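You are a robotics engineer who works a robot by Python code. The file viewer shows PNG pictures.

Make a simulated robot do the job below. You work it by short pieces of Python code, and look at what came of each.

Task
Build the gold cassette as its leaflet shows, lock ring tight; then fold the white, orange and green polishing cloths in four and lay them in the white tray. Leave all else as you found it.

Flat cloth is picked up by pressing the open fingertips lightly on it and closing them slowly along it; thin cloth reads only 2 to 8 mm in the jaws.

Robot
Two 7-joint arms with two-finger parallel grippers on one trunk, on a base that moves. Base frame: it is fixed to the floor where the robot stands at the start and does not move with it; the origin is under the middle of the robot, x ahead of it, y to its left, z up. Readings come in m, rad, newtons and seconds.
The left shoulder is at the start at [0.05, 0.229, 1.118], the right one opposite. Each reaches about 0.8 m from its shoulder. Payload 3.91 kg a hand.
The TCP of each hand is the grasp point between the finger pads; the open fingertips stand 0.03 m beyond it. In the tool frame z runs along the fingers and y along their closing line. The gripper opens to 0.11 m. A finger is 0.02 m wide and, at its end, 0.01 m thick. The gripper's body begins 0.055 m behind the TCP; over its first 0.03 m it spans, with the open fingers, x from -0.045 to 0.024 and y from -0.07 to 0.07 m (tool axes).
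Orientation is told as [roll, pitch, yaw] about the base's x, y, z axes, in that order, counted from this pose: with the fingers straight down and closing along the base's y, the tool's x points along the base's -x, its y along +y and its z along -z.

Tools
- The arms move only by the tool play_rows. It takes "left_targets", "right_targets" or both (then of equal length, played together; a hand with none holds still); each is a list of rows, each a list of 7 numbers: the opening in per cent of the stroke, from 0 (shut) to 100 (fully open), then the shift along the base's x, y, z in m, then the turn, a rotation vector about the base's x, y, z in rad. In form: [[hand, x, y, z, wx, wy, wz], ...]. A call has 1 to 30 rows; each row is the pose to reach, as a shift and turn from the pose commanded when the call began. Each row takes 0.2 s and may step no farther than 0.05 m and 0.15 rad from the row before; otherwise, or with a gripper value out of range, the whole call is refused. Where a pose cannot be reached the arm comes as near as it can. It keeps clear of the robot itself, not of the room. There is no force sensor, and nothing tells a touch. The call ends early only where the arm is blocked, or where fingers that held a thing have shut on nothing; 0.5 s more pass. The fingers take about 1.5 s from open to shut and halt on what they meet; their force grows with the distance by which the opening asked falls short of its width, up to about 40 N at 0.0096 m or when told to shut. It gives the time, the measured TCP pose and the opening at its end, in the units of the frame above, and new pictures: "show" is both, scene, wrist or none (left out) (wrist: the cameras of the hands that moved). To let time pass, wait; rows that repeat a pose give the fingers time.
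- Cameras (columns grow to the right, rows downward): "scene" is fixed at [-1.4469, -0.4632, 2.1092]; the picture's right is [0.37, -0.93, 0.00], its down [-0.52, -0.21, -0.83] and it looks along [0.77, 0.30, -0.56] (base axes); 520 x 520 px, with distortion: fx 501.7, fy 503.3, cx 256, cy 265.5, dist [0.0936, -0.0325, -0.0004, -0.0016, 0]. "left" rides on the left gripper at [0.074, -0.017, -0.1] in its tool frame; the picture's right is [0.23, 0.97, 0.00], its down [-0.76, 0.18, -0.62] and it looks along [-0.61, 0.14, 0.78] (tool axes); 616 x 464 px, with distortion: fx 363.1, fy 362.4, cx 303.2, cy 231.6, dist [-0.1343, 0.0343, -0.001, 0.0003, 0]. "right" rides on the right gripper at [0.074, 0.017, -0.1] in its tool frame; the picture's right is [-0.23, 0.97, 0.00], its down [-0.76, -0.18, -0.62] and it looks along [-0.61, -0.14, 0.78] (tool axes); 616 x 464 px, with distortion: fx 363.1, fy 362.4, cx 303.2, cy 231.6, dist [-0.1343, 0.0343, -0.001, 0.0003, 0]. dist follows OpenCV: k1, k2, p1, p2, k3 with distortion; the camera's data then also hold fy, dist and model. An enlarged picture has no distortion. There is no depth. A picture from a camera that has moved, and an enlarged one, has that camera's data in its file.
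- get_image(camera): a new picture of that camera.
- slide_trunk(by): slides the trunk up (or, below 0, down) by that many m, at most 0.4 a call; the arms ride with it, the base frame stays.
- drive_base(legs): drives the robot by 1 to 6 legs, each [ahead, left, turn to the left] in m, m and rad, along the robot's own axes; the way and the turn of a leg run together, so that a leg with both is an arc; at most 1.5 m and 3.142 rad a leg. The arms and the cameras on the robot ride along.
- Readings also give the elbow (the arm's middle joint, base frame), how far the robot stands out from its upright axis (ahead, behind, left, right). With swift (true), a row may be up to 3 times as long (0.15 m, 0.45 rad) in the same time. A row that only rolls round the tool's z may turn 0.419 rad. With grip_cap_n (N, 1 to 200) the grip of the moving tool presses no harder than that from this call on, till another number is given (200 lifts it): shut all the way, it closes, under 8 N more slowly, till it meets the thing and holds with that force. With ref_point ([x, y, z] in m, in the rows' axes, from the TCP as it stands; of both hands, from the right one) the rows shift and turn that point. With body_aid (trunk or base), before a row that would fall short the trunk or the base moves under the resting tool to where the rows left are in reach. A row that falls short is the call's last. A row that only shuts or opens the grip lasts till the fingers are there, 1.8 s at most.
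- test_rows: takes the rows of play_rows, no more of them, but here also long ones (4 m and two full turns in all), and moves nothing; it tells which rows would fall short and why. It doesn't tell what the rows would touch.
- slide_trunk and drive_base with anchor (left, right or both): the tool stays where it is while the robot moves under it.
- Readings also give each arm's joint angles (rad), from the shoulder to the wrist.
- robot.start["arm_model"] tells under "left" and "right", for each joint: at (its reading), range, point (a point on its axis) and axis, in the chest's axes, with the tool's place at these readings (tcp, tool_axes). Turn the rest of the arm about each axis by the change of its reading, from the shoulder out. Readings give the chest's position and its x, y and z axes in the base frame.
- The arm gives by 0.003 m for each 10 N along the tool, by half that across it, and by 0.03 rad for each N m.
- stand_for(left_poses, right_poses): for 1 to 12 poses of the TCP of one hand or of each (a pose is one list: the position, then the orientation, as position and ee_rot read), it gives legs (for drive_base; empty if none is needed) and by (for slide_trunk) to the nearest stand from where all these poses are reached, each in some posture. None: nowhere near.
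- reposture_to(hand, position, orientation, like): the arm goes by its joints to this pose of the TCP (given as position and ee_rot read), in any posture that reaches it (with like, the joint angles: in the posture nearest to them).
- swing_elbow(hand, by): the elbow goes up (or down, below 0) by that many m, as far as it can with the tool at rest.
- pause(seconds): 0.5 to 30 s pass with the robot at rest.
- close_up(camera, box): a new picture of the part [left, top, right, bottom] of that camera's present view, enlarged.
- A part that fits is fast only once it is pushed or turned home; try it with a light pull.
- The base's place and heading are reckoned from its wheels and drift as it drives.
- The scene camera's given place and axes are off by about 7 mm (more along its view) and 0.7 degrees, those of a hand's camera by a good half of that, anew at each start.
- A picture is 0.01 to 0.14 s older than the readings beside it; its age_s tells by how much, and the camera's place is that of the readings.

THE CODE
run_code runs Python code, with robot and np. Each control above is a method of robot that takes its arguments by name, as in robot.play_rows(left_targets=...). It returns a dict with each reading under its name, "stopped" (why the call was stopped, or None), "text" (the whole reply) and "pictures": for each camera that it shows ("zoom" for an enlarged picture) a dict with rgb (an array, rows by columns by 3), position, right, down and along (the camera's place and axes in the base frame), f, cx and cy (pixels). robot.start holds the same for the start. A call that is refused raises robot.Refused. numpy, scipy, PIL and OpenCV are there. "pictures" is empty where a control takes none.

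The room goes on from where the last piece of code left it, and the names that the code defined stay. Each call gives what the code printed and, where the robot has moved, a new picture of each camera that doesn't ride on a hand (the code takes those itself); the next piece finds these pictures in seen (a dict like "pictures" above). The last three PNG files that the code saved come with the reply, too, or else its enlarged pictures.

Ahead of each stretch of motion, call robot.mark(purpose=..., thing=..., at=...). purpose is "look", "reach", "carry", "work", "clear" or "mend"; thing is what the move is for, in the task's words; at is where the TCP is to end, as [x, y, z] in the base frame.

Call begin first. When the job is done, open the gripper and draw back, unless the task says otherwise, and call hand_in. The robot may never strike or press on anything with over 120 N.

Request:
begin()

```text
The code runs in /workdir/runs/start0.
clock: 0.0
left_position: [0.3968, 0.4228, 1.1007]
left_ee_rot: [-0.007, 0.003, 0.005]
left_width: 0.11
left_joint angles: [-0.253, 2.075, 0.414, 1.691, 2.077, -1.627, 0.309]
left_elbow: [0.1069, 0.497, 1.265]
right_position: [0.2852, 0.0438, 1.0161]
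right_ee_rot: [0.007, -0.002, 0.006]
right_width: 0.11
right_joint angles: [1.653, 0.106, -1.342, 1.974, 1.737, -1.751, 1.885]
right_elbow: [0.3589, -0.243, 1.147]
trunk travel left (down, up): [-0.338, 0.165]
robot x, y, heading: [-0.0015, -0.0004, 0.003]
stands out: [0.44, 0.3, 0.56, 0.3]
chest position: [0.0001, 0.0, 1.1177]
chest axes: [[1.0, 0.0, 0.0], [0.0, 1.0, 0.0], [0.0, 0.0, 1.0]]
at 0 s; pictures: scene
```

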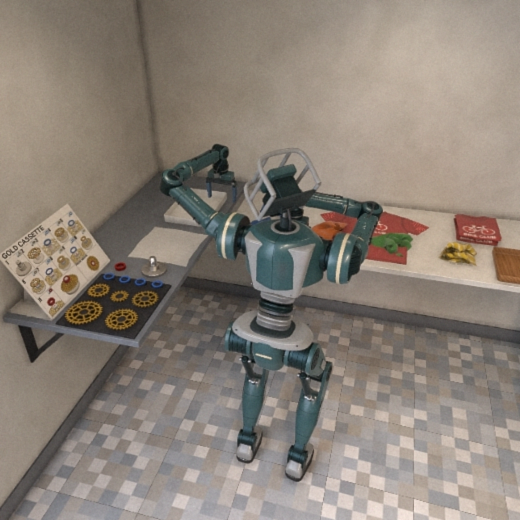

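```python
import json
print({k:(v if k!='pictures' else None) for k,v in robot.start.items()})
from PIL import Image
def save(pic,name): Image.fromarray(np.asarray(pic['rgb']).astype(np.uint8)).save(name)
r=robot.close_up(camera='scene',box=[0,195,120,325]); save(r['pictures']['zoom'],'a.png'); print(r['text']); print({k:v for k,v in r['pictures']['zoom'].items() if k!='rgb'})
r=robot.close_up(camera='scene',box=[50,225,190,350]); save(r['pictures']['zoom'],'b.png')
r=robot.close_up(camera='scene',box=[300,170,520,320]); save(r['pictures']['zoom'],'c.png')
```

```text
{'stopped': None, 'text': 'clock: 0.0\nleft_position: [0.3968, 0.4228, 1.1007]\nleft_ee_rot: [-0.007, 0.003, 0.005]\nleft_width: 0.11\nleft_joint angles: [-0.253, 2.075, 0.414, 1.691, 2.077, -1.627, 0.309]\nleft_elbow: [0.1069, 0.497, 1.265]\nright_position: [0.2852, 0.0438, 1.0161]\nright_ee_rot: [0.007, -0.002, 0.006]\nright_width: 0.11\nright_joint angles: [1.653, 0.106, -1.342, 1.974, 1.737, -1.751, 1.885]\nright_elbow: [0.3589, -0.243, 1.147]\ntrunk travel left (down, up): [-0.338, 0.165]\nrobot x, y, heading: [-0.0015, -0.0004, 0.003]\nstands out: [0.44, 0.3, 0.56, 0.3]\nchest position: [0.0001, 0.0, 1.1177]\nchest axes: [[1.0, 0.0, 0.0], [0.0, 1.0, 0.0], [0.0, 0.0, 1.0]]', 'clock': 0.0, 'left_position': [0.3968, 0.4228, 1.1007], 'left_ee_rot': [-0.007, 0.003, 0.005], 'left_width': 0.11, 'left_joint angles': [-0.253, 2.075, 0.414, 1.691, 2.077, -1.627, 0.309], 'left_elbow': [0.1069, 0.497, 1.265], 'right_position': [0.2852, 0.0438, 1.0161], 'right_ee_rot': [0.007, -0.002, 0.006], 'right_width': 0.11, 'right_joint angles': [1.653, 0.106, -1.342, 1.974, 1.737, -1.751, 1.885], 'right_elbow': [0.3589, -0.243, 1.147], 'trunk travel left (down, up)': [-0.338, 0.165], 'robot x, y, heading': [-0.0015, -0.0004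, 0.003], 'stands out': [0.44, 0.3, 0.56, 0.3], 'chest position': [0.0001, 0.0, 1.1177], 'chest axes': [[1.0, 0.0, 0.0], [0.0, 1.0, 0.0], [0.0, 0.0, 1.0]], 'pictures': None, 'arm_model': {'left': {'at': [-0.25342, 2.0752, 0.41364, 1.6921, 2.07712, -1.6263, 0.30875], 'range': [[-1.15192, 2.96706], [-0.40143, 2.56563], [-2.56563, 2.56563], [0.03491, 2.51327], [-2.86234, 2.86234], [-2.00713, 2.00713], [-3.00197, 3.00197]], 'point': [[0.05, 0.1646, 0.0], [0.05, 0.229, 0.0], [0.0613, 0.3104, 0.0435], [0.107, 0.4965, 0.1472], [0.2033, 0.4847, 0.162], [0.3977, 0.4238, 0.1729], [0.3974, 0.4234, 0.1179]], 'axis': [[0.0, -1.0, 0.0], [0.9681, 0.0, -0.2507], [-0.1211, -0.8755, -0.4678], [0.1882, 0.4425, -0.8768], [-0.9528, 0.2987, -0.0537], [-0.2995, -0.9541, 0.0074], [0.0038, 0.0065, 1.0]], 'slides': [False, False, False, False, False, False, False], 'tcp': [0.3969, 0.4226, -0.0171], 'tool_axes': [[-1.0, -0.0045, 0.0039], [-0.0045, 1.0, -0.0065], [-0.0038, -0.0065, -1.0]]}, 'right': {'at': [1.65248, 0.10716, -1.34163, 1.97309, 1.7373, -1.75074, 1.8853], 'range': [[-1.15192, 2.96706], [-0.40143, 2.56563], [-2.56563, 2.56563], [0.03491, 2.51327], [-2.86234, 2.86234], [-2.00713, 2.00713], [-3.00197, 3.00197]], 'point': [[0.05, -0.1646, 0.0], [0.05, -0.229, 0.0], [0.1422, -0.239, 0.0075], [0.3589, -0.2428, 0.0298], [0.3481, -0.1476, 0.0509], [0.285, 0.0427, 0.0885], [0.2851, 0.043, 0.0335]], 'axis': [[0.0, -1.0, 0.0], [0.0815, 0.0, -0.9967], [0.991, -0.107, 0.081], [-0.1036, -0.2259, 0.9686], [-0.3095, 0.9329, 0.1844], [0.9493, 0.3142, 0.0037], [0.0018, 0.0065, -1.0]], 'slides': [False, False, False, False, False, False, False], 'tcp': [0.2853, 0.0439, -0.1015], 'tool_axes': [[-1.0, -0.0051, -0.0018], [-0.0051, 1.0, 0.0065], [0.0018, 0.0065, -1.0]]}}}
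4.05 times; it has an f, cx and cy of its own
{'position': array([-1.4469, -0.4632,  2.1092]), 'right': array([ 0.3679, -0.9298,  0.    ]), 'down': array([-0.5232, -0.207 , -0.8267]), 'along': array([ 0.7687,  0.3042, -0.5626]), 'f': 2031.3, 'cx': 1038.8, 'cy': 281.7, 'age_s': 0.02}
at 0 s; pictures: a.png, b.png, c.png
```

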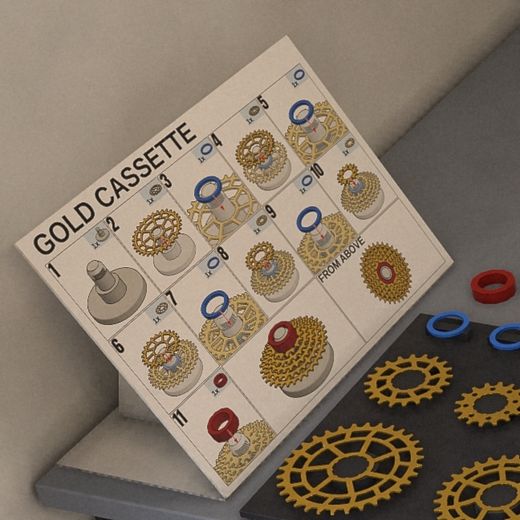

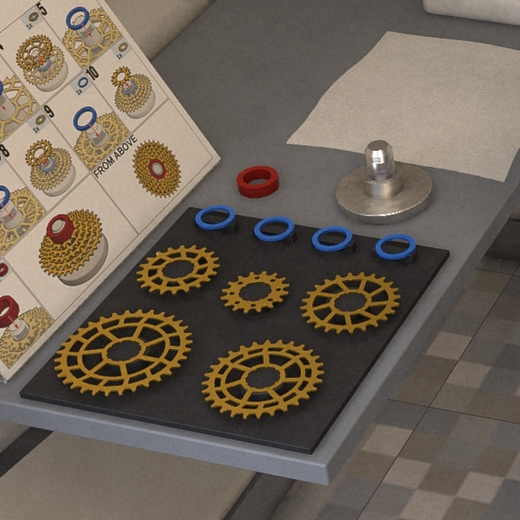

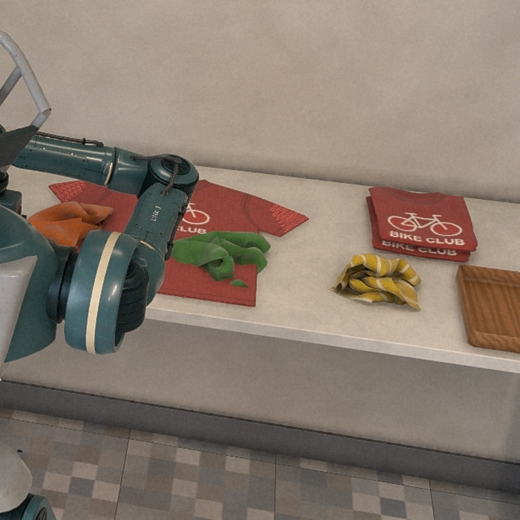

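```python
def up(pic,name,s=2):
    im=Image.fromarray(np.asarray(pic['rgb']).astype(np.uint8)); im.resize((int(im.width*s),int(im.height*s)),Image.LANCZOS).save(name)
r=robot.close_up(camera='scene',box=[0,200,80,280]); up(r['pictures']['zoom'],'a.png')
r=robot.close_up(camera='scene',box=[30,240,115,325]); up(r['pictures']['zoom'],'b.png')
r=robot.close_up(camera='scene',box=[120,140,270,290]); up(r['pictures']['zoom'],'c.png')
```

```text
at 0 s; pictures: a.png, b.png, c.png
```

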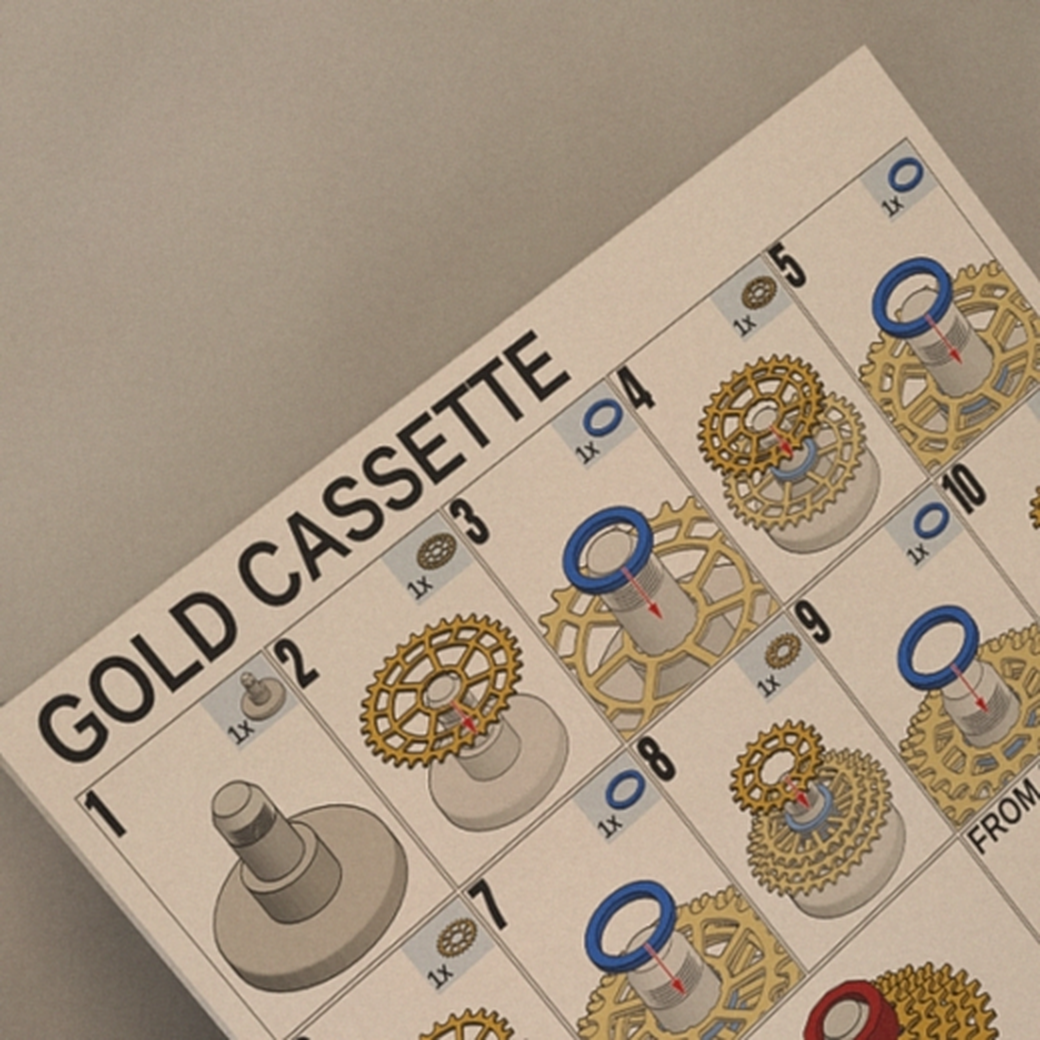

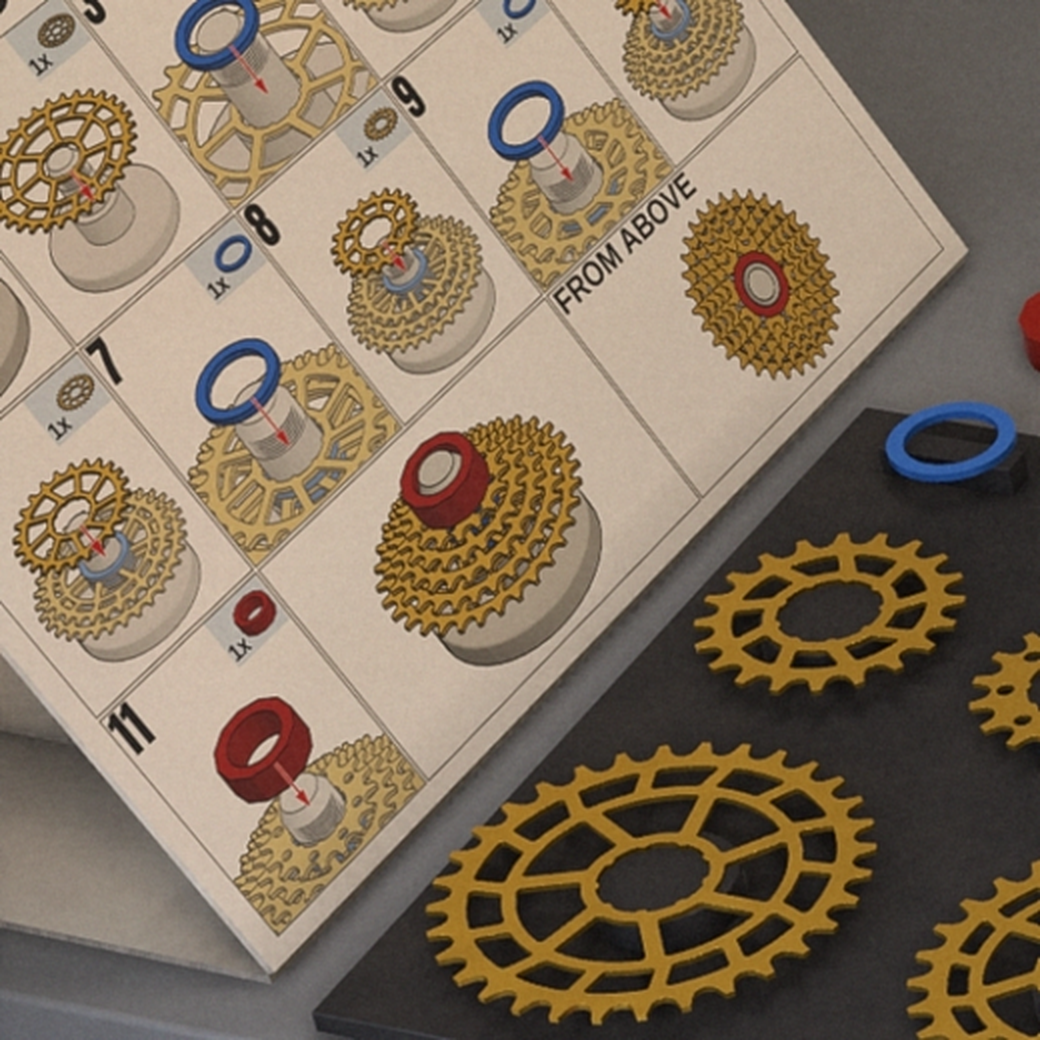

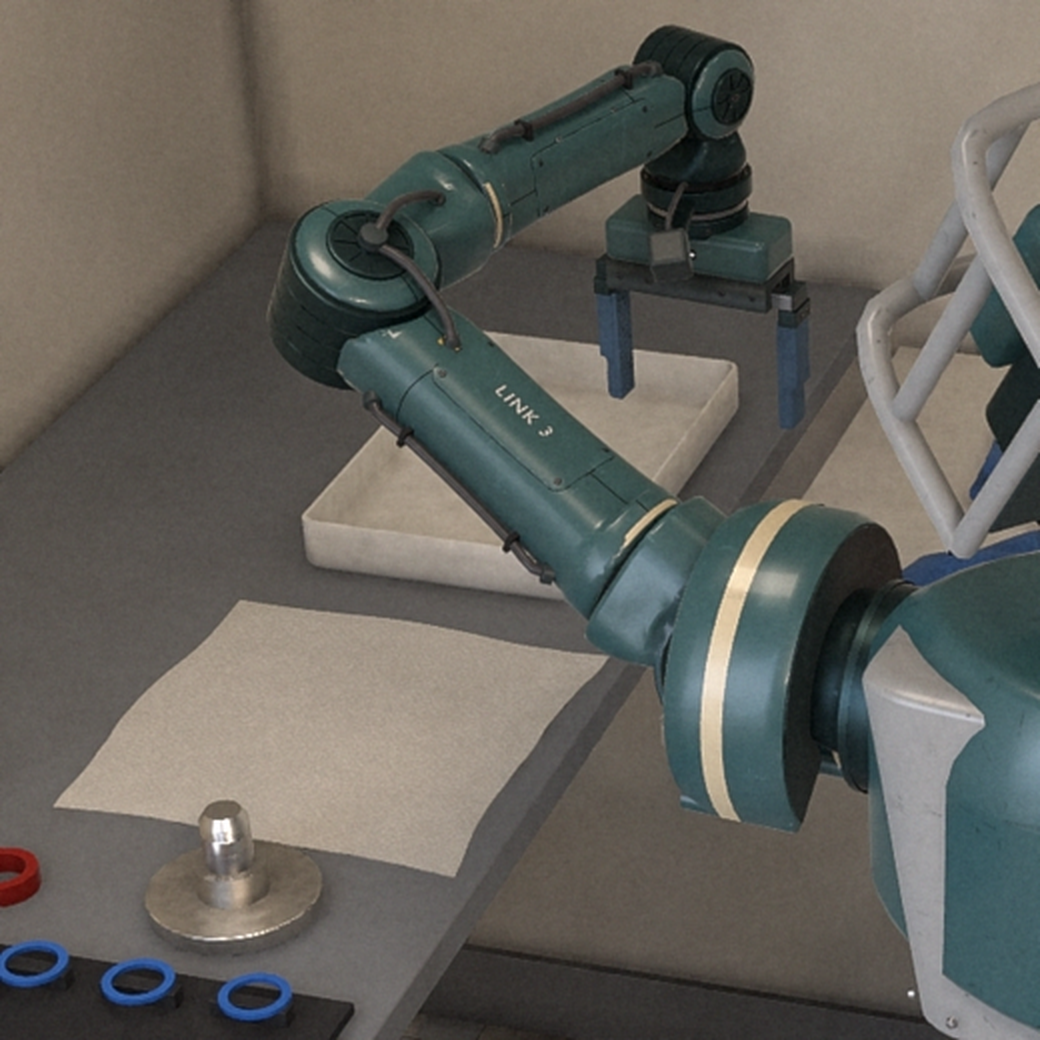

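```python
L=robot.get_image(camera='left'); R=robot.get_image(camera='right')
print(L['text']); 
L0=L['pictures']['left'];R0=R['pictures']['right']
print({k:v for k,v in L0.items() if k!='rgb'});print({k:v for k,v in R0.items() if k!='rgb'})
up(L0,'a.png',1.5);up(R0,'b.png',1.5)
S0=robot.get_image(camera='scene')['pictures']['scene']; up(S0,'c.png',2)
print({k:v for k,v in S0.items() if k!='rgb'})
```

```text
taken
{'position': array([0.3241, 0.4056, 1.2014]), 'right': array([-0.2316,  0.9728, -0.0056]), 'down': array([0.763 , 0.1852, 0.6194]), 'along': array([ 0.6036,  0.1392, -0.7851]), 'f': 363.1, 'cx': 303.2, 'cy': 231.6, 'fy': 362.4, 'dist': array([-0.1343,  0.0343, -0.001 ,  0.0003,  0.    ]), 'model': 'radial', 'age_s': 0.024}
{'position': array([0.2102, 0.0601, 1.1177]), 'right': array([0.2221, 0.975 , 0.0068]), 'down': array([ 0.7612, -0.1777,  0.6237]), 'along': array([ 0.6093, -0.1333, -0.7817]), 'f': 363.1, 'cx': 303.2, 'cy': 231.6, 'fy': 362.4, 'dist': array([-0.1343,  0.0343, -0.001 ,  0.0003,  0.    ]), 'model': 'radial', 'age_s': 0.044}
{'position': array([-1.4469, -0.4632,  2.1092]), 'right': array([ 0.3679, -0.9298,  0.    ]), 'down': array([-0.5232, -0.207 , -0.8267]), 'along': array([ 0.7687,  0.3042, -0.5626]), 'f': 501.7, 'cx': 256.0, 'cy': 265.5, 'fy': 503.3, 'dist': array([ 0.0936, -0.0325, -0.0004, -0.0016,  0.    ]), 'model': 'radial', 'age_s': 0.02}
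at 0 s; pictures: a.png, b.png, c.png
```

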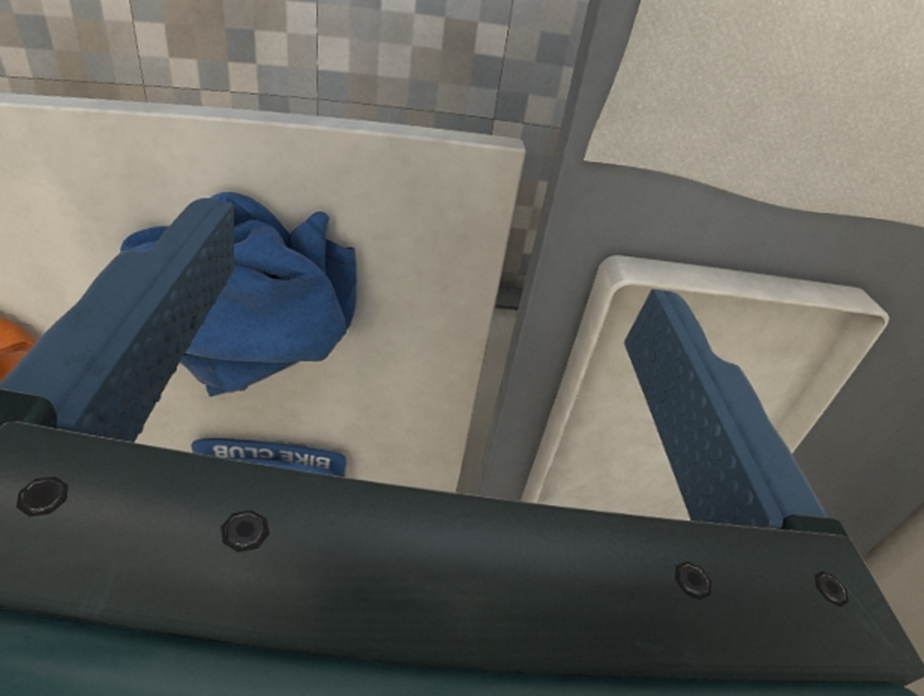

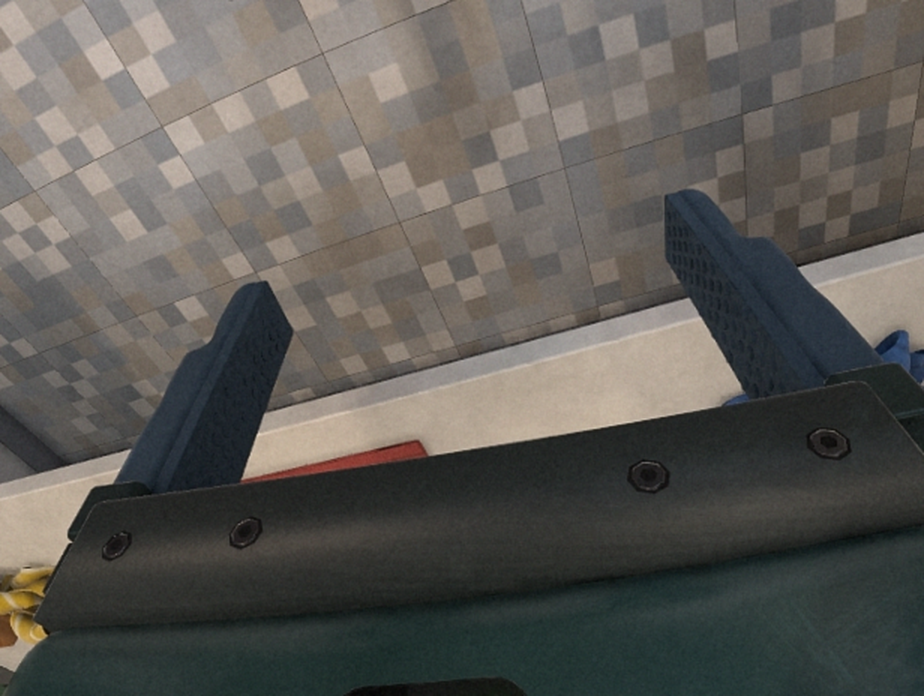

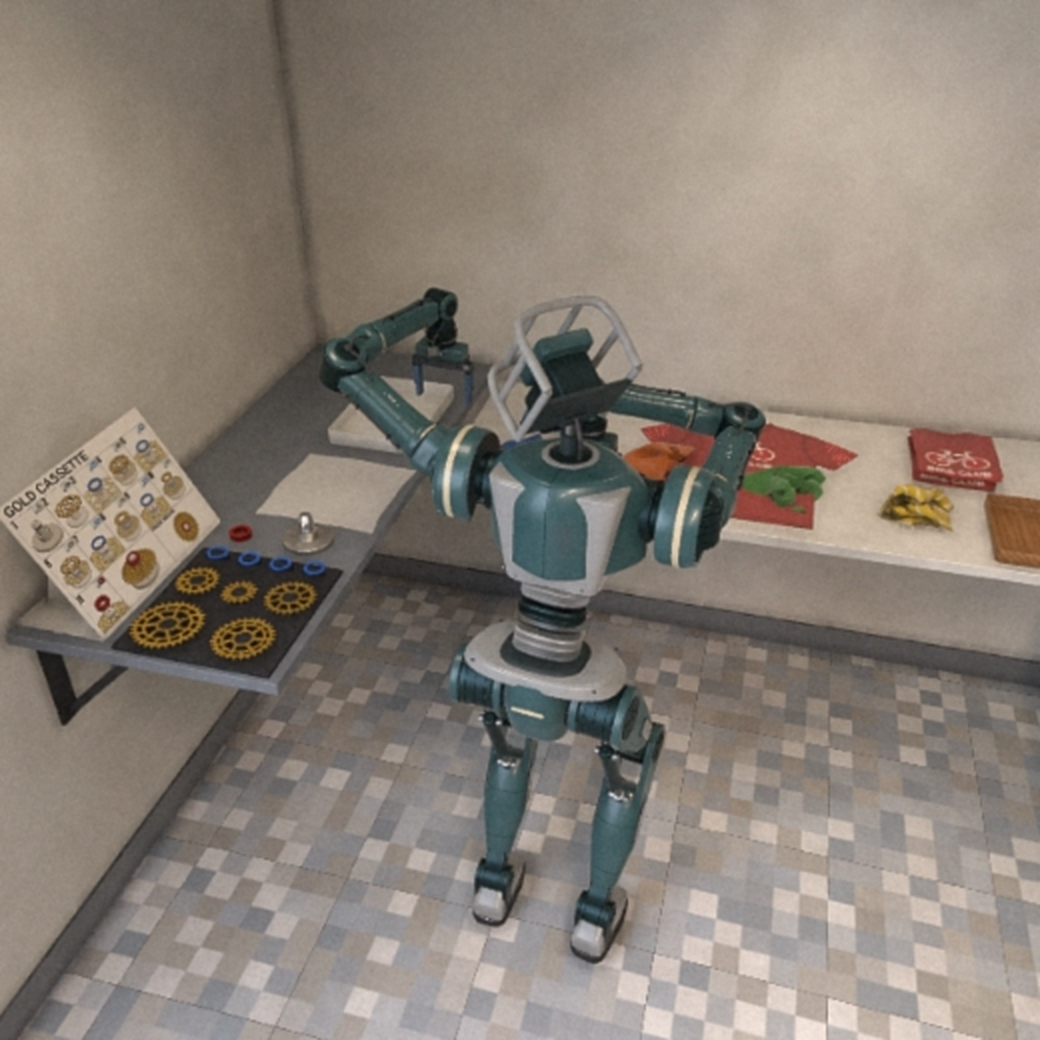

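```python
import cv2
from scipy.spatial.transform import Rotation as Rot
np.set_printoptions(precision=4,suppress=True,linewidth=150)
def Kof(p): return np.array([[p['f'],0,p['cx']],[0,p.get('fy',p['f']),p['cy']],[0,0,1.]])
def Dof(p): return np.asarray(p.get('dist',np.zeros(5)),float)
def Rof(p):
    M=np.array([p['right'],p['down'],p['along']],float).T
    u,s,v=np.linalg.svd(M); return u@v
def rays(p,uv):
    uv=np.asarray(uv,float).reshape(-1,1,2)
    n=cv2.undistortPointsIter(uv,Kof(p),Dof(p),None,None,(3,50,1e-9)).reshape(-1,2)
    d=np.c_[n,np.ones(len(n))]@Rof(p).T
    return d/np.linalg.norm(d,axis=1)[:,None]
def onz(p,uv,z):
    d=rays(p,uv); o=np.asarray(p['position'],float)
    P=o+d*((z-o[2])/d[:,2])[:,None]
    return P[0] if np.ndim(uv)==1 else P
def proj(p,P):
    P1=np.asarray(P,float).reshape(-1,3)
    c=(P1-np.asarray(p['position']))@Rof(p)
    uv=cv2.projectPoints(c,np.zeros(3),np.zeros(3),Kof(p),Dof(p))[0].reshape(-1,2)
    return uv[0] if np.ndim(P)==1 else uv
def tri(*obs):
    A=np.zeros((3,3));b=np.zeros(3)
    for p,uv in obs:
        d=rays(p,uv)[0];M=np.eye(3)-np.outer(d,d);A+=M;b+=M@np.asarray(p['position'])
    X=np.linalg.solve(A,b)
    res=[np.linalg.norm(np.cross(rays(p,uv)[0],X-np.asarray(p['position']))) for p,uv in obs]
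    return X,np.array(res)
def zoom(cam,box): return robot.close_up(camera=cam,box=[int(b) for b in box])['pictures']['zoom']
Zc=zoom('scene',[120,140,270,290]);Zb=zoom('scene',[50,225,190,350]);Zr=zoom('scene',[300,170,520,320])
print(tri((Zc,(607/2,656/2)),(L0,(585/1.5,160/1.5))))
print(tri((Zc,(737/2,367/2)),(L0,(585/1.5,160/1.5))))
print('tray corner',tri((Zc,(303/2,516/2)),(L0,(888/1.5,318/1.5))))
for k in [(0,1)]:
    pass
Zs=zoom('scene',[55,245,175,345]); up(Zs,'a.png',2)
Zh=zoom('scene',[110,240,175,300]); up(Zh,'b.png',2)
Zk=zoom('scene',[300,195,440,285]); up(Zk,'c.png',2)
```

```text
(array([0.4159, 0.5172, 0.8621]), array([0.0065, 0.0065]))
(array([0.3465, 0.4051, 1.1403]), array([0.0197, 0.0197]))
tray corner (array([0.4633, 0.7851, 0.8886]), array([0.0078, 0.0078]))
at 0 s; pictures: a.png, b.png, c.png
```

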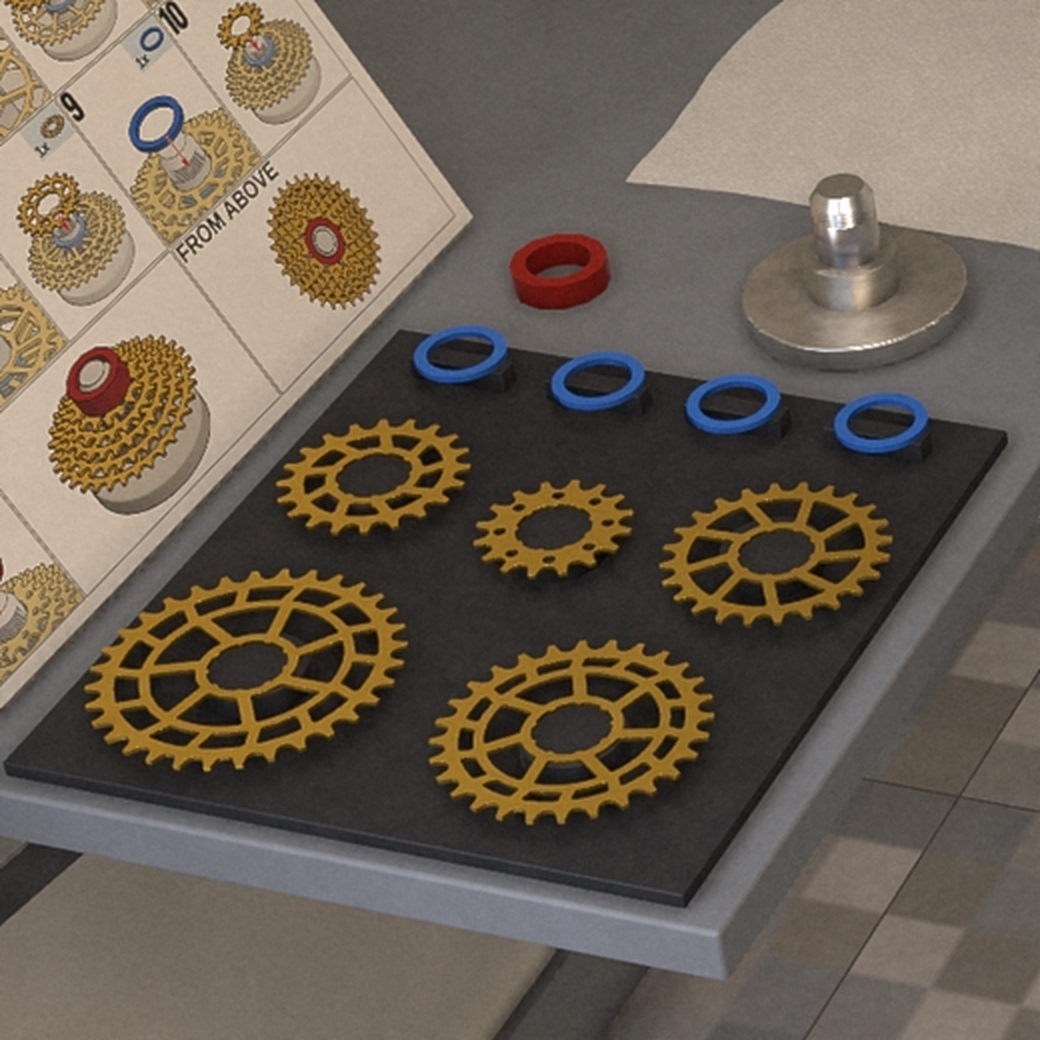

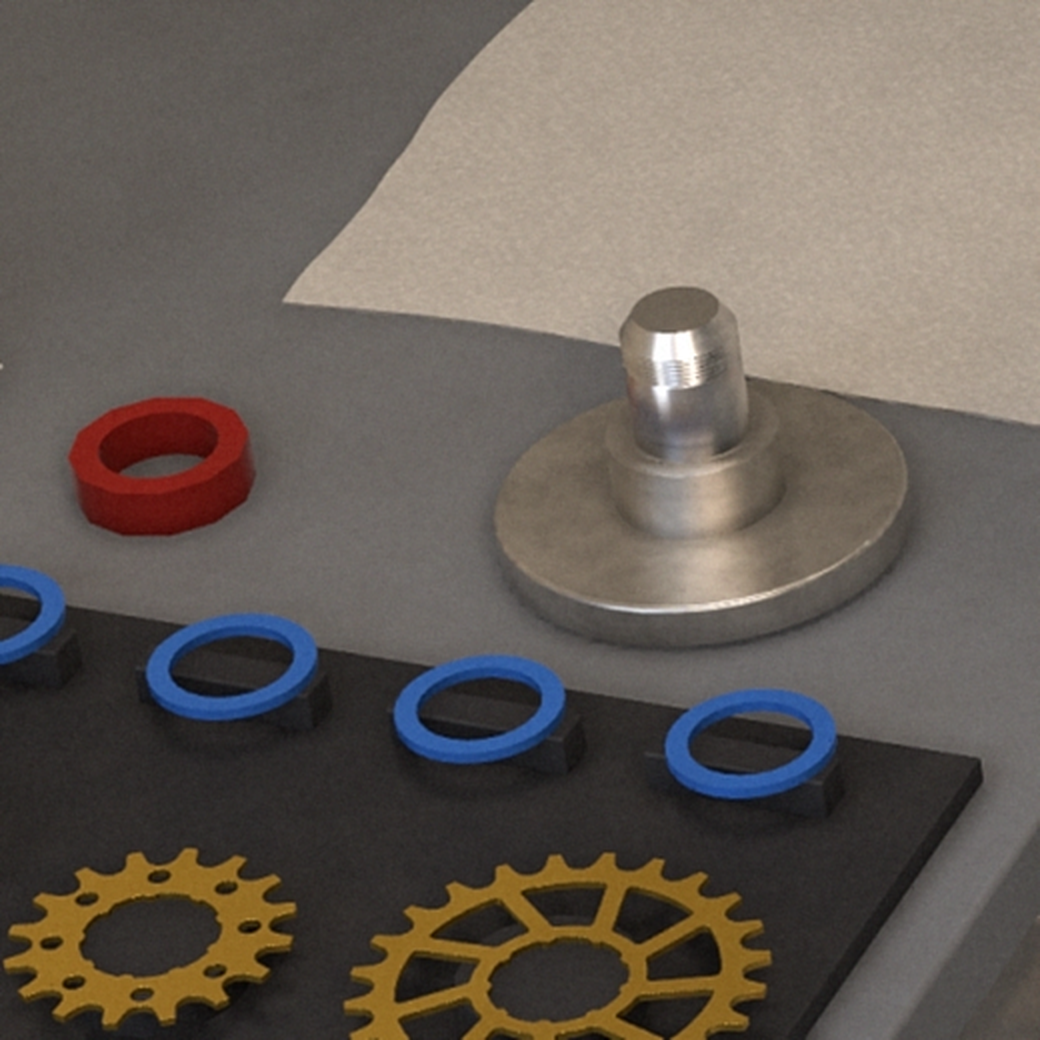

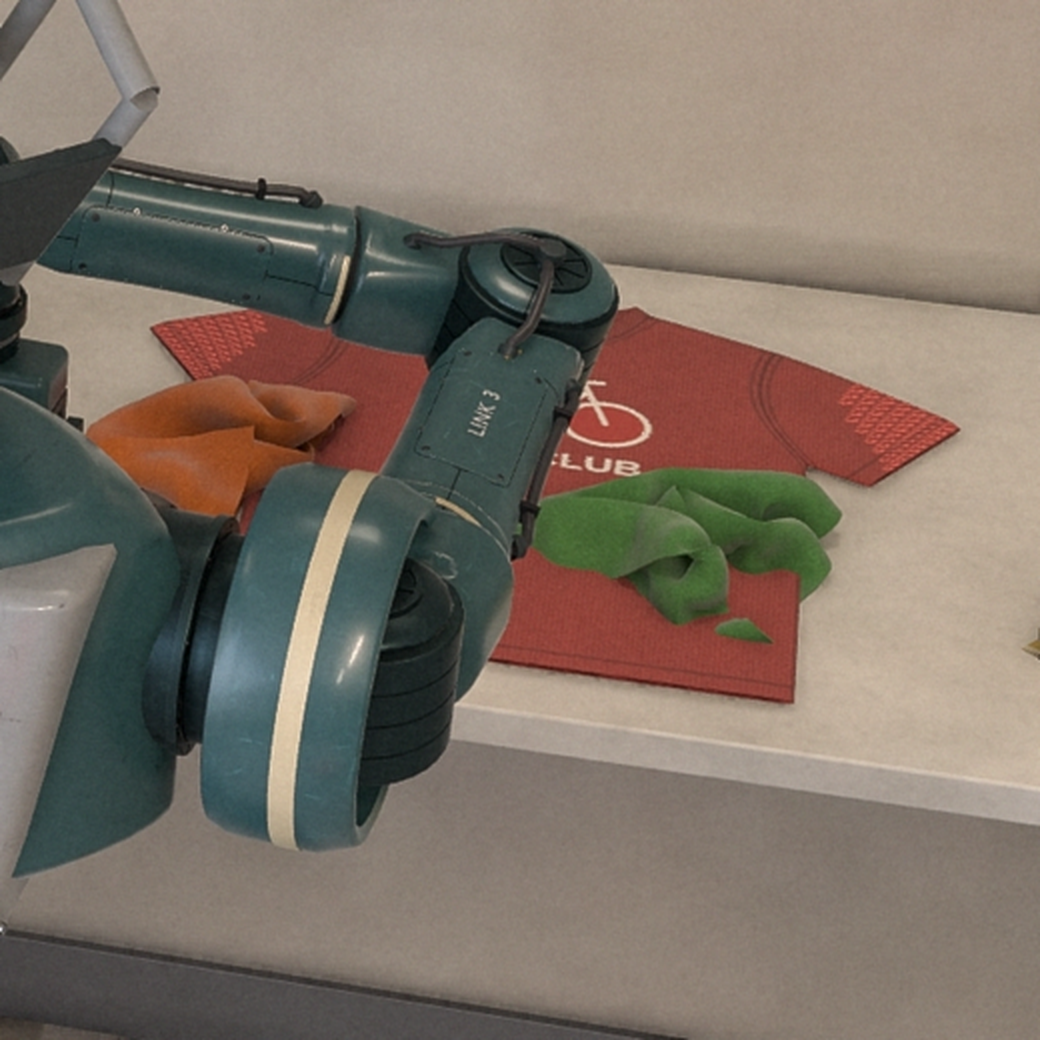

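```python
def warp(p,z,xr,yr,res=0.001,name=None):
    # top view: image up=+x, left=+y
    xs=np.arange(xr[1],xr[0],-res); ys=np.arange(yr[1],yr[0],-res)
    X,Y=np.meshgrid(xs,ys,indexing='ij')
    uv=proj(p,np.c_[X.ravel(),Y.ravel(),np.full(X.size,z)]).astype(np.float32)
    im=cv2.remap(np.asarray(p['rgb']).astype(np.uint8),uv[:,0].reshape(X.shape),uv[:,1].reshape(X.shape),cv2.INTER_CUBIC)
    return im
def grid(im,xr,yr,res,step=0.05):
    im=im.copy()
    for x in np.arange(np.ceil(xr[0]/step)*step,xr[1],step):
        r=int(round((xr[1]-x)/res)); cv2.line(im,(0,r),(12,r),(255,255,0),1); cv2.putText(im,'%.2f'%x,(14,r+4),0,0.4,(255,255,0),1)
        for y in np.arange(np.ceil(yr[0]/step)*step,yr[1],step):
            c=int(round((yr[1]-y)/res)); cv2.circle(im,(c,r),1,(0,255,255),-1)
    for y in np.arange(np.ceil(yr[0]/step)*step,yr[1],step):
        c=int(round((yr[1]-y)/res)); cv2.line(im,(c,0),(c,12),(255,255,0),1); cv2.putText(im,'%.2f'%y,(c-14,24),0,0.4,(255,255,0),1)
    return im
def top(p,z,xr,yr,res,name,step=0.05):
    im=grid(warp(p,z,xr,yr,res),xr,yr,res,step); Image.fromarray(im).save(name); return im
Zall=zoom('scene',[0,170,240,360])
top(Zs,0.877,(-0.45,0.2),(0.4,0.95),0.0006,'a.png')
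top(Zall,0.86,(-0.5,1.0),(0.3,1.1),0.0015,'b.png',0.1)
for n,uv in dict(s1=(247,665),s2=(573,729),s3=(777,551),s4=(374,474),s5=(554,526),b1=(461,352),b2=(598,378),b3=(733,402),b4=(882,420)).items():
    print(n,onz(Zs,np.array(uv)/2,0.877))
print('ring',onz(Zs,np.array((559,258))/2,0.877),'hub',onz(Zh,np.array((700,497))/2,0.873))
```

```text
s1 [-0.2947  0.6967  0.877 ]
s2 [-0.2789  0.5405  0.877 ]
s3 [-0.1407  0.5257  0.877 ]
s4 [-0.1593  0.7289  0.877 ]
s5 [-0.162   0.6294  0.877 ]
b1 [-0.0631  0.7489  0.877 ]
b2 [-0.0571  0.676   0.877 ]
b3 [-0.0502  0.6059  0.877 ]
b4 [-0.0368  0.5333  0.877 ]
ring [0.0219 0.7513 0.877 ] hub [0.0576 0.6063 0.873 ]
at 0 s; pictures: a.png, b.png
```

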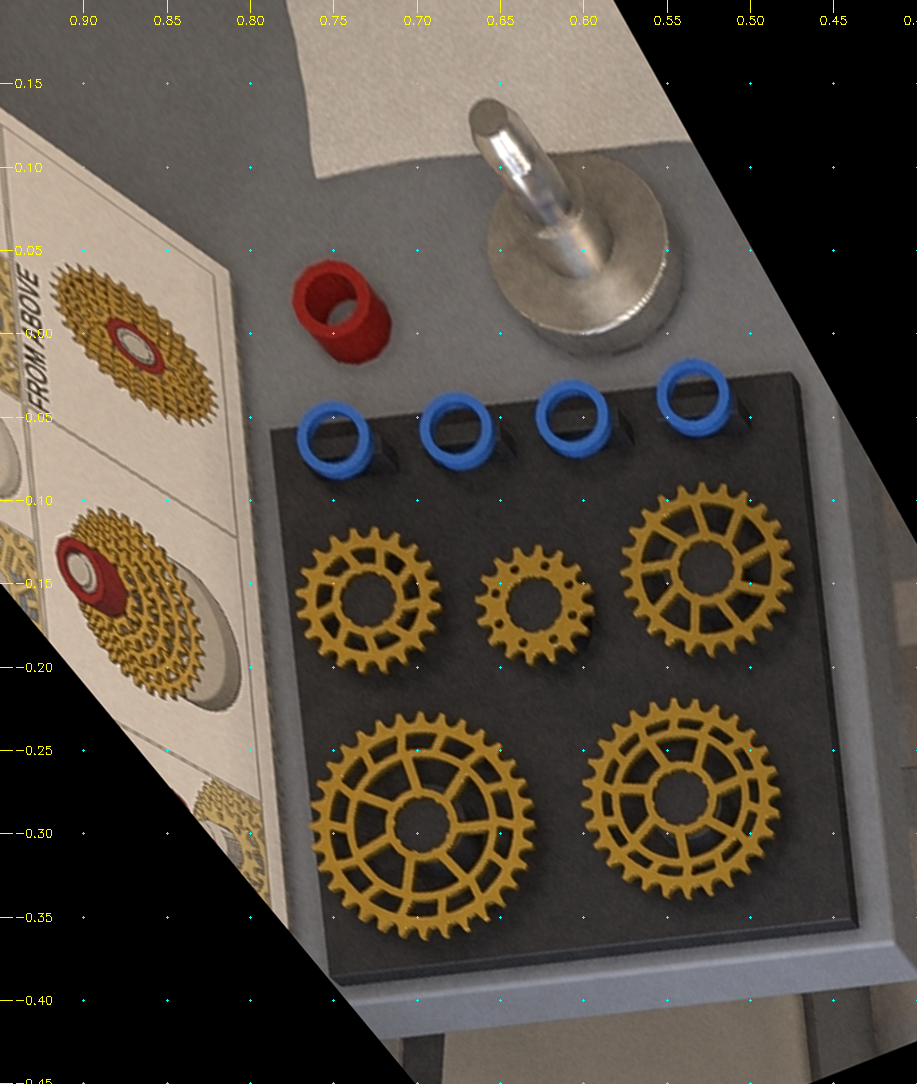

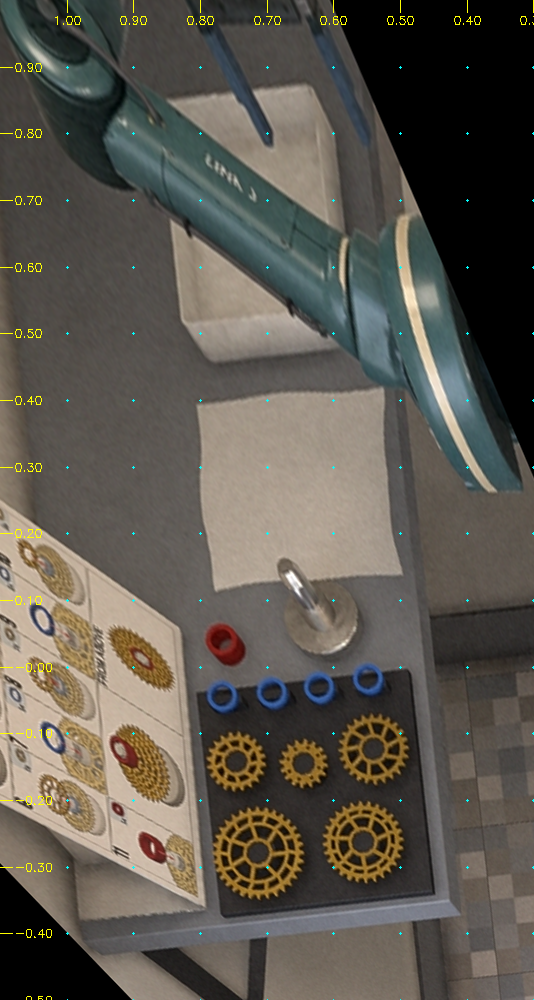

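```python
Z1=zoom('scene',[58,295,110,335]); Z2=zoom('scene',[98,302,148,342])
top(Z1,0.877,(-0.375,-0.215),(0.617,0.777),0.00016,'a.png',0.02)
top(Z2,0.877,(-0.359,-0.199),(0.46,0.62),0.00016,'b.png',0.02)
up(zoom('scene',[55,275,165,345]),'c.png',2.5)
im=np.array(Image.open('c.png')).astype(float); im=255*(im/255)**0.5; Image.fromarray(im.astype(np.uint8)).save('c.png')
```

```text
at 0 s; pictures: a.png, b.png, c.png
```

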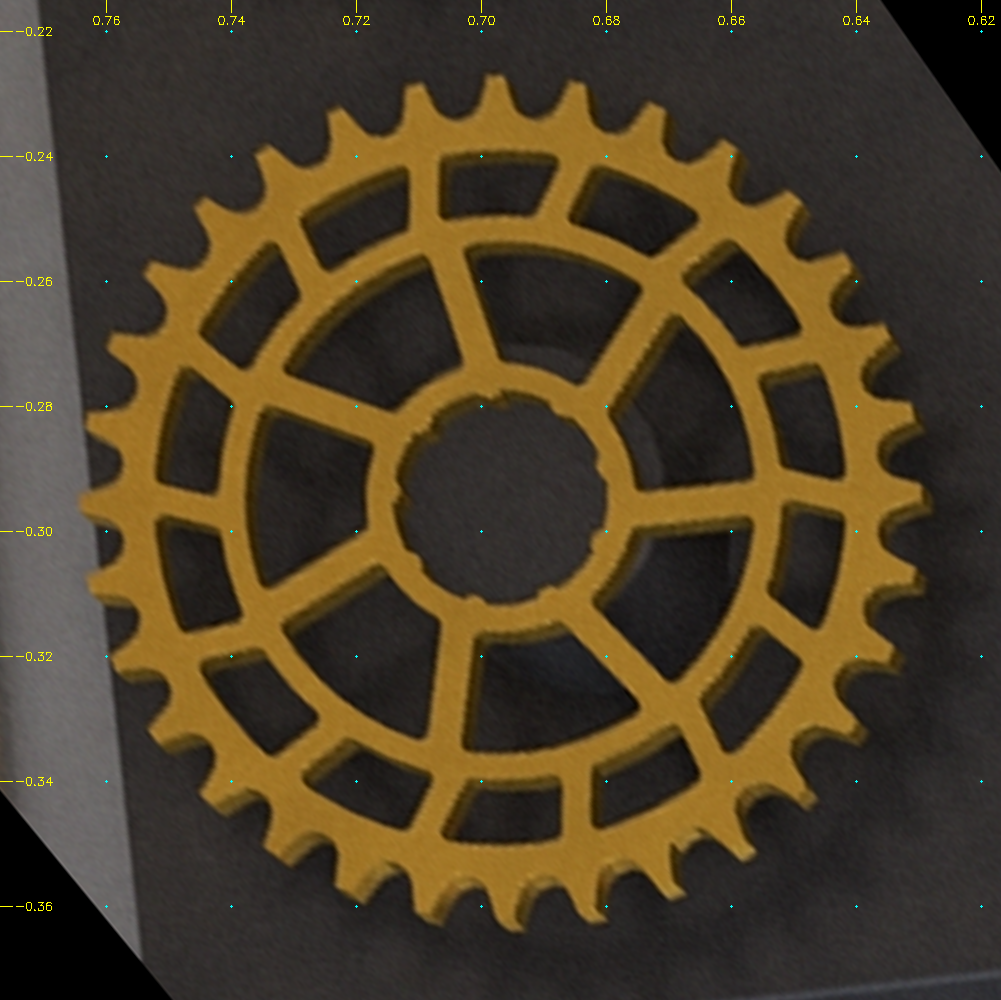

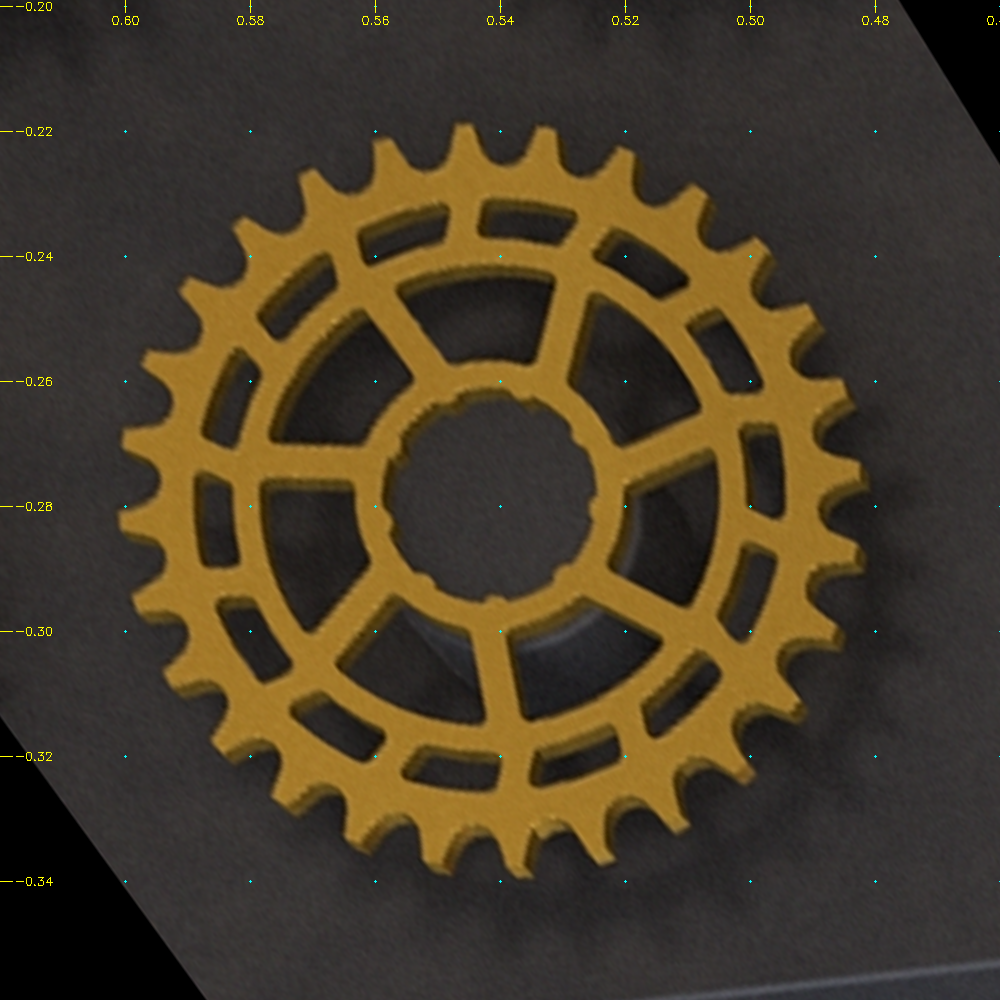

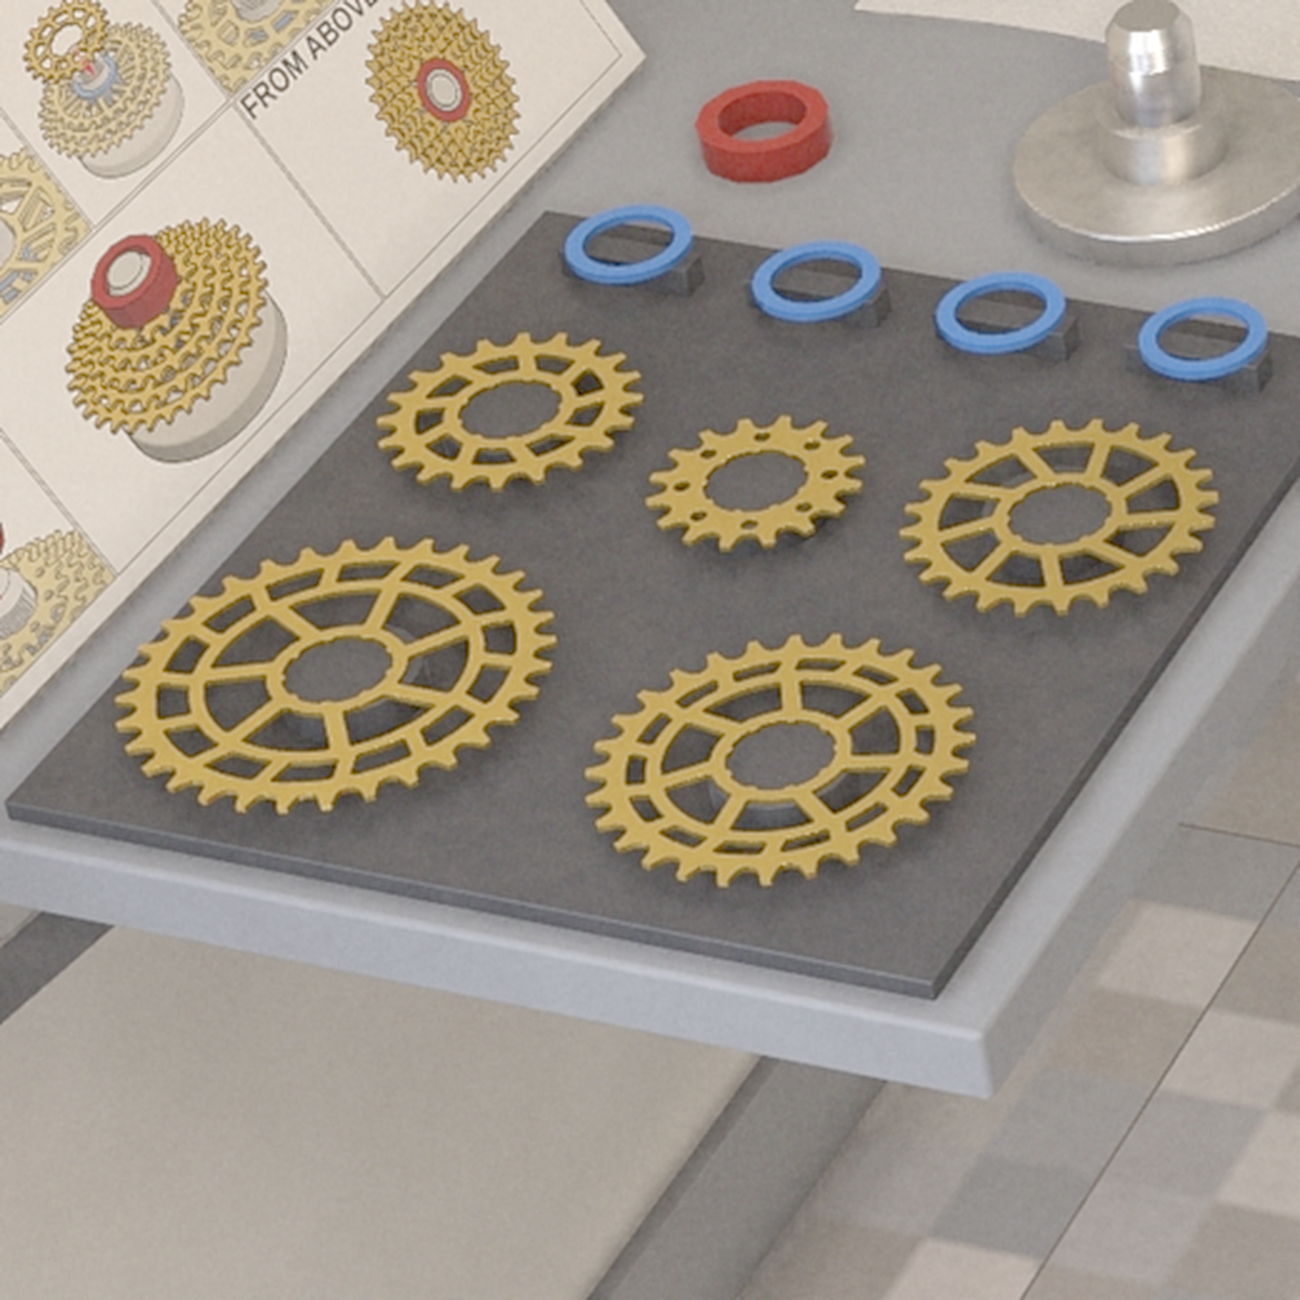

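```python
print('edge',onz(Zs,np.array([(722,932),(1040,447)])/2,0.862), onz(Zc,np.array([(400,1000),(640,672),(860,352)])/2,0.862))
print('edge from left cam',onz(L0,np.array([(600,0),(555,170),(487,490)])/1.5,0.862))
for z in (0.74,0.78,0.82,0.86):
    print(z,'bench2 scene',onz(Zr,np.array([(150,307),(520,362)]),z).ravel(),'left',onz(L0,np.array([(0,105),(525,150)])/1.5,z).ravel(),'right',onz(R0,np.array([(270,428),(680,297)])/1.5,z).ravel())
print('shirt corner',tri((Zk,(150/2,327/2)),(R0,(420/1.5,440/1.5))))
ZL=zoom('left',[90,110,200,220]); up(ZL,'a.png',1.5)
ZL2=zoom('left',[390,170,500,280]); up(ZL2,'b.png',1.5)
print(ZL['rgb'].shape)
```

```text
edge [[-0.3506  0.4233  0.862 ]
 [-0.011   0.4654  0.862 ]] [[0.0073 0.4619 0.862 ]
 [0.4045 0.4935 0.862 ]
 [0.9223 0.5457 0.862 ]]
edge from left cam [[0.3294 0.4869 0.862 ]
 [0.4291 0.4945 0.862 ]
 [0.7568 0.5402 0.862 ]]
0.74 bench2 scene [ 0.6199 -0.1991  0.74    0.6928 -0.8849  0.74  ] left [0.5107 0.0396 0.74   0.4563 0.4958 0.74  ] right [ 0.5649 -0.2123  0.74    0.4947  0.1937  0.74  ]
0.78 bench2 scene [ 0.5595 -0.2068  0.78    0.6303 -0.8726  0.78  ] left [0.4945 0.0714 0.78   0.4448 0.488  0.78  ] right [ 0.5273 -0.1835  0.78    0.4646  0.1795  0.78  ]
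0.82 bench2 scene [ 0.4991 -0.2145  0.82    0.5677 -0.8603  0.82  ] left [0.4783 0.1031 0.82   0.4334 0.4802 0.82  ] right [ 0.4898 -0.1546  0.82    0.4345  0.1654  0.82  ]
0.86 bench2 scene [ 0.4387 -0.2222  0.86    0.5052 -0.8479  0.86  ] left [0.4622 0.1348 0.86   0.4219 0.4723 0.86  ] right [ 0.4522 -0.1258  0.86    0.4043  0.1512  0.86  ]
shirt corner (array([ 0.3426, -0.0009,  1.0645]), array([0.0593, 0.0593]))
(462, 616, 3)
at 0 s; pictures: a.png, b.png
```

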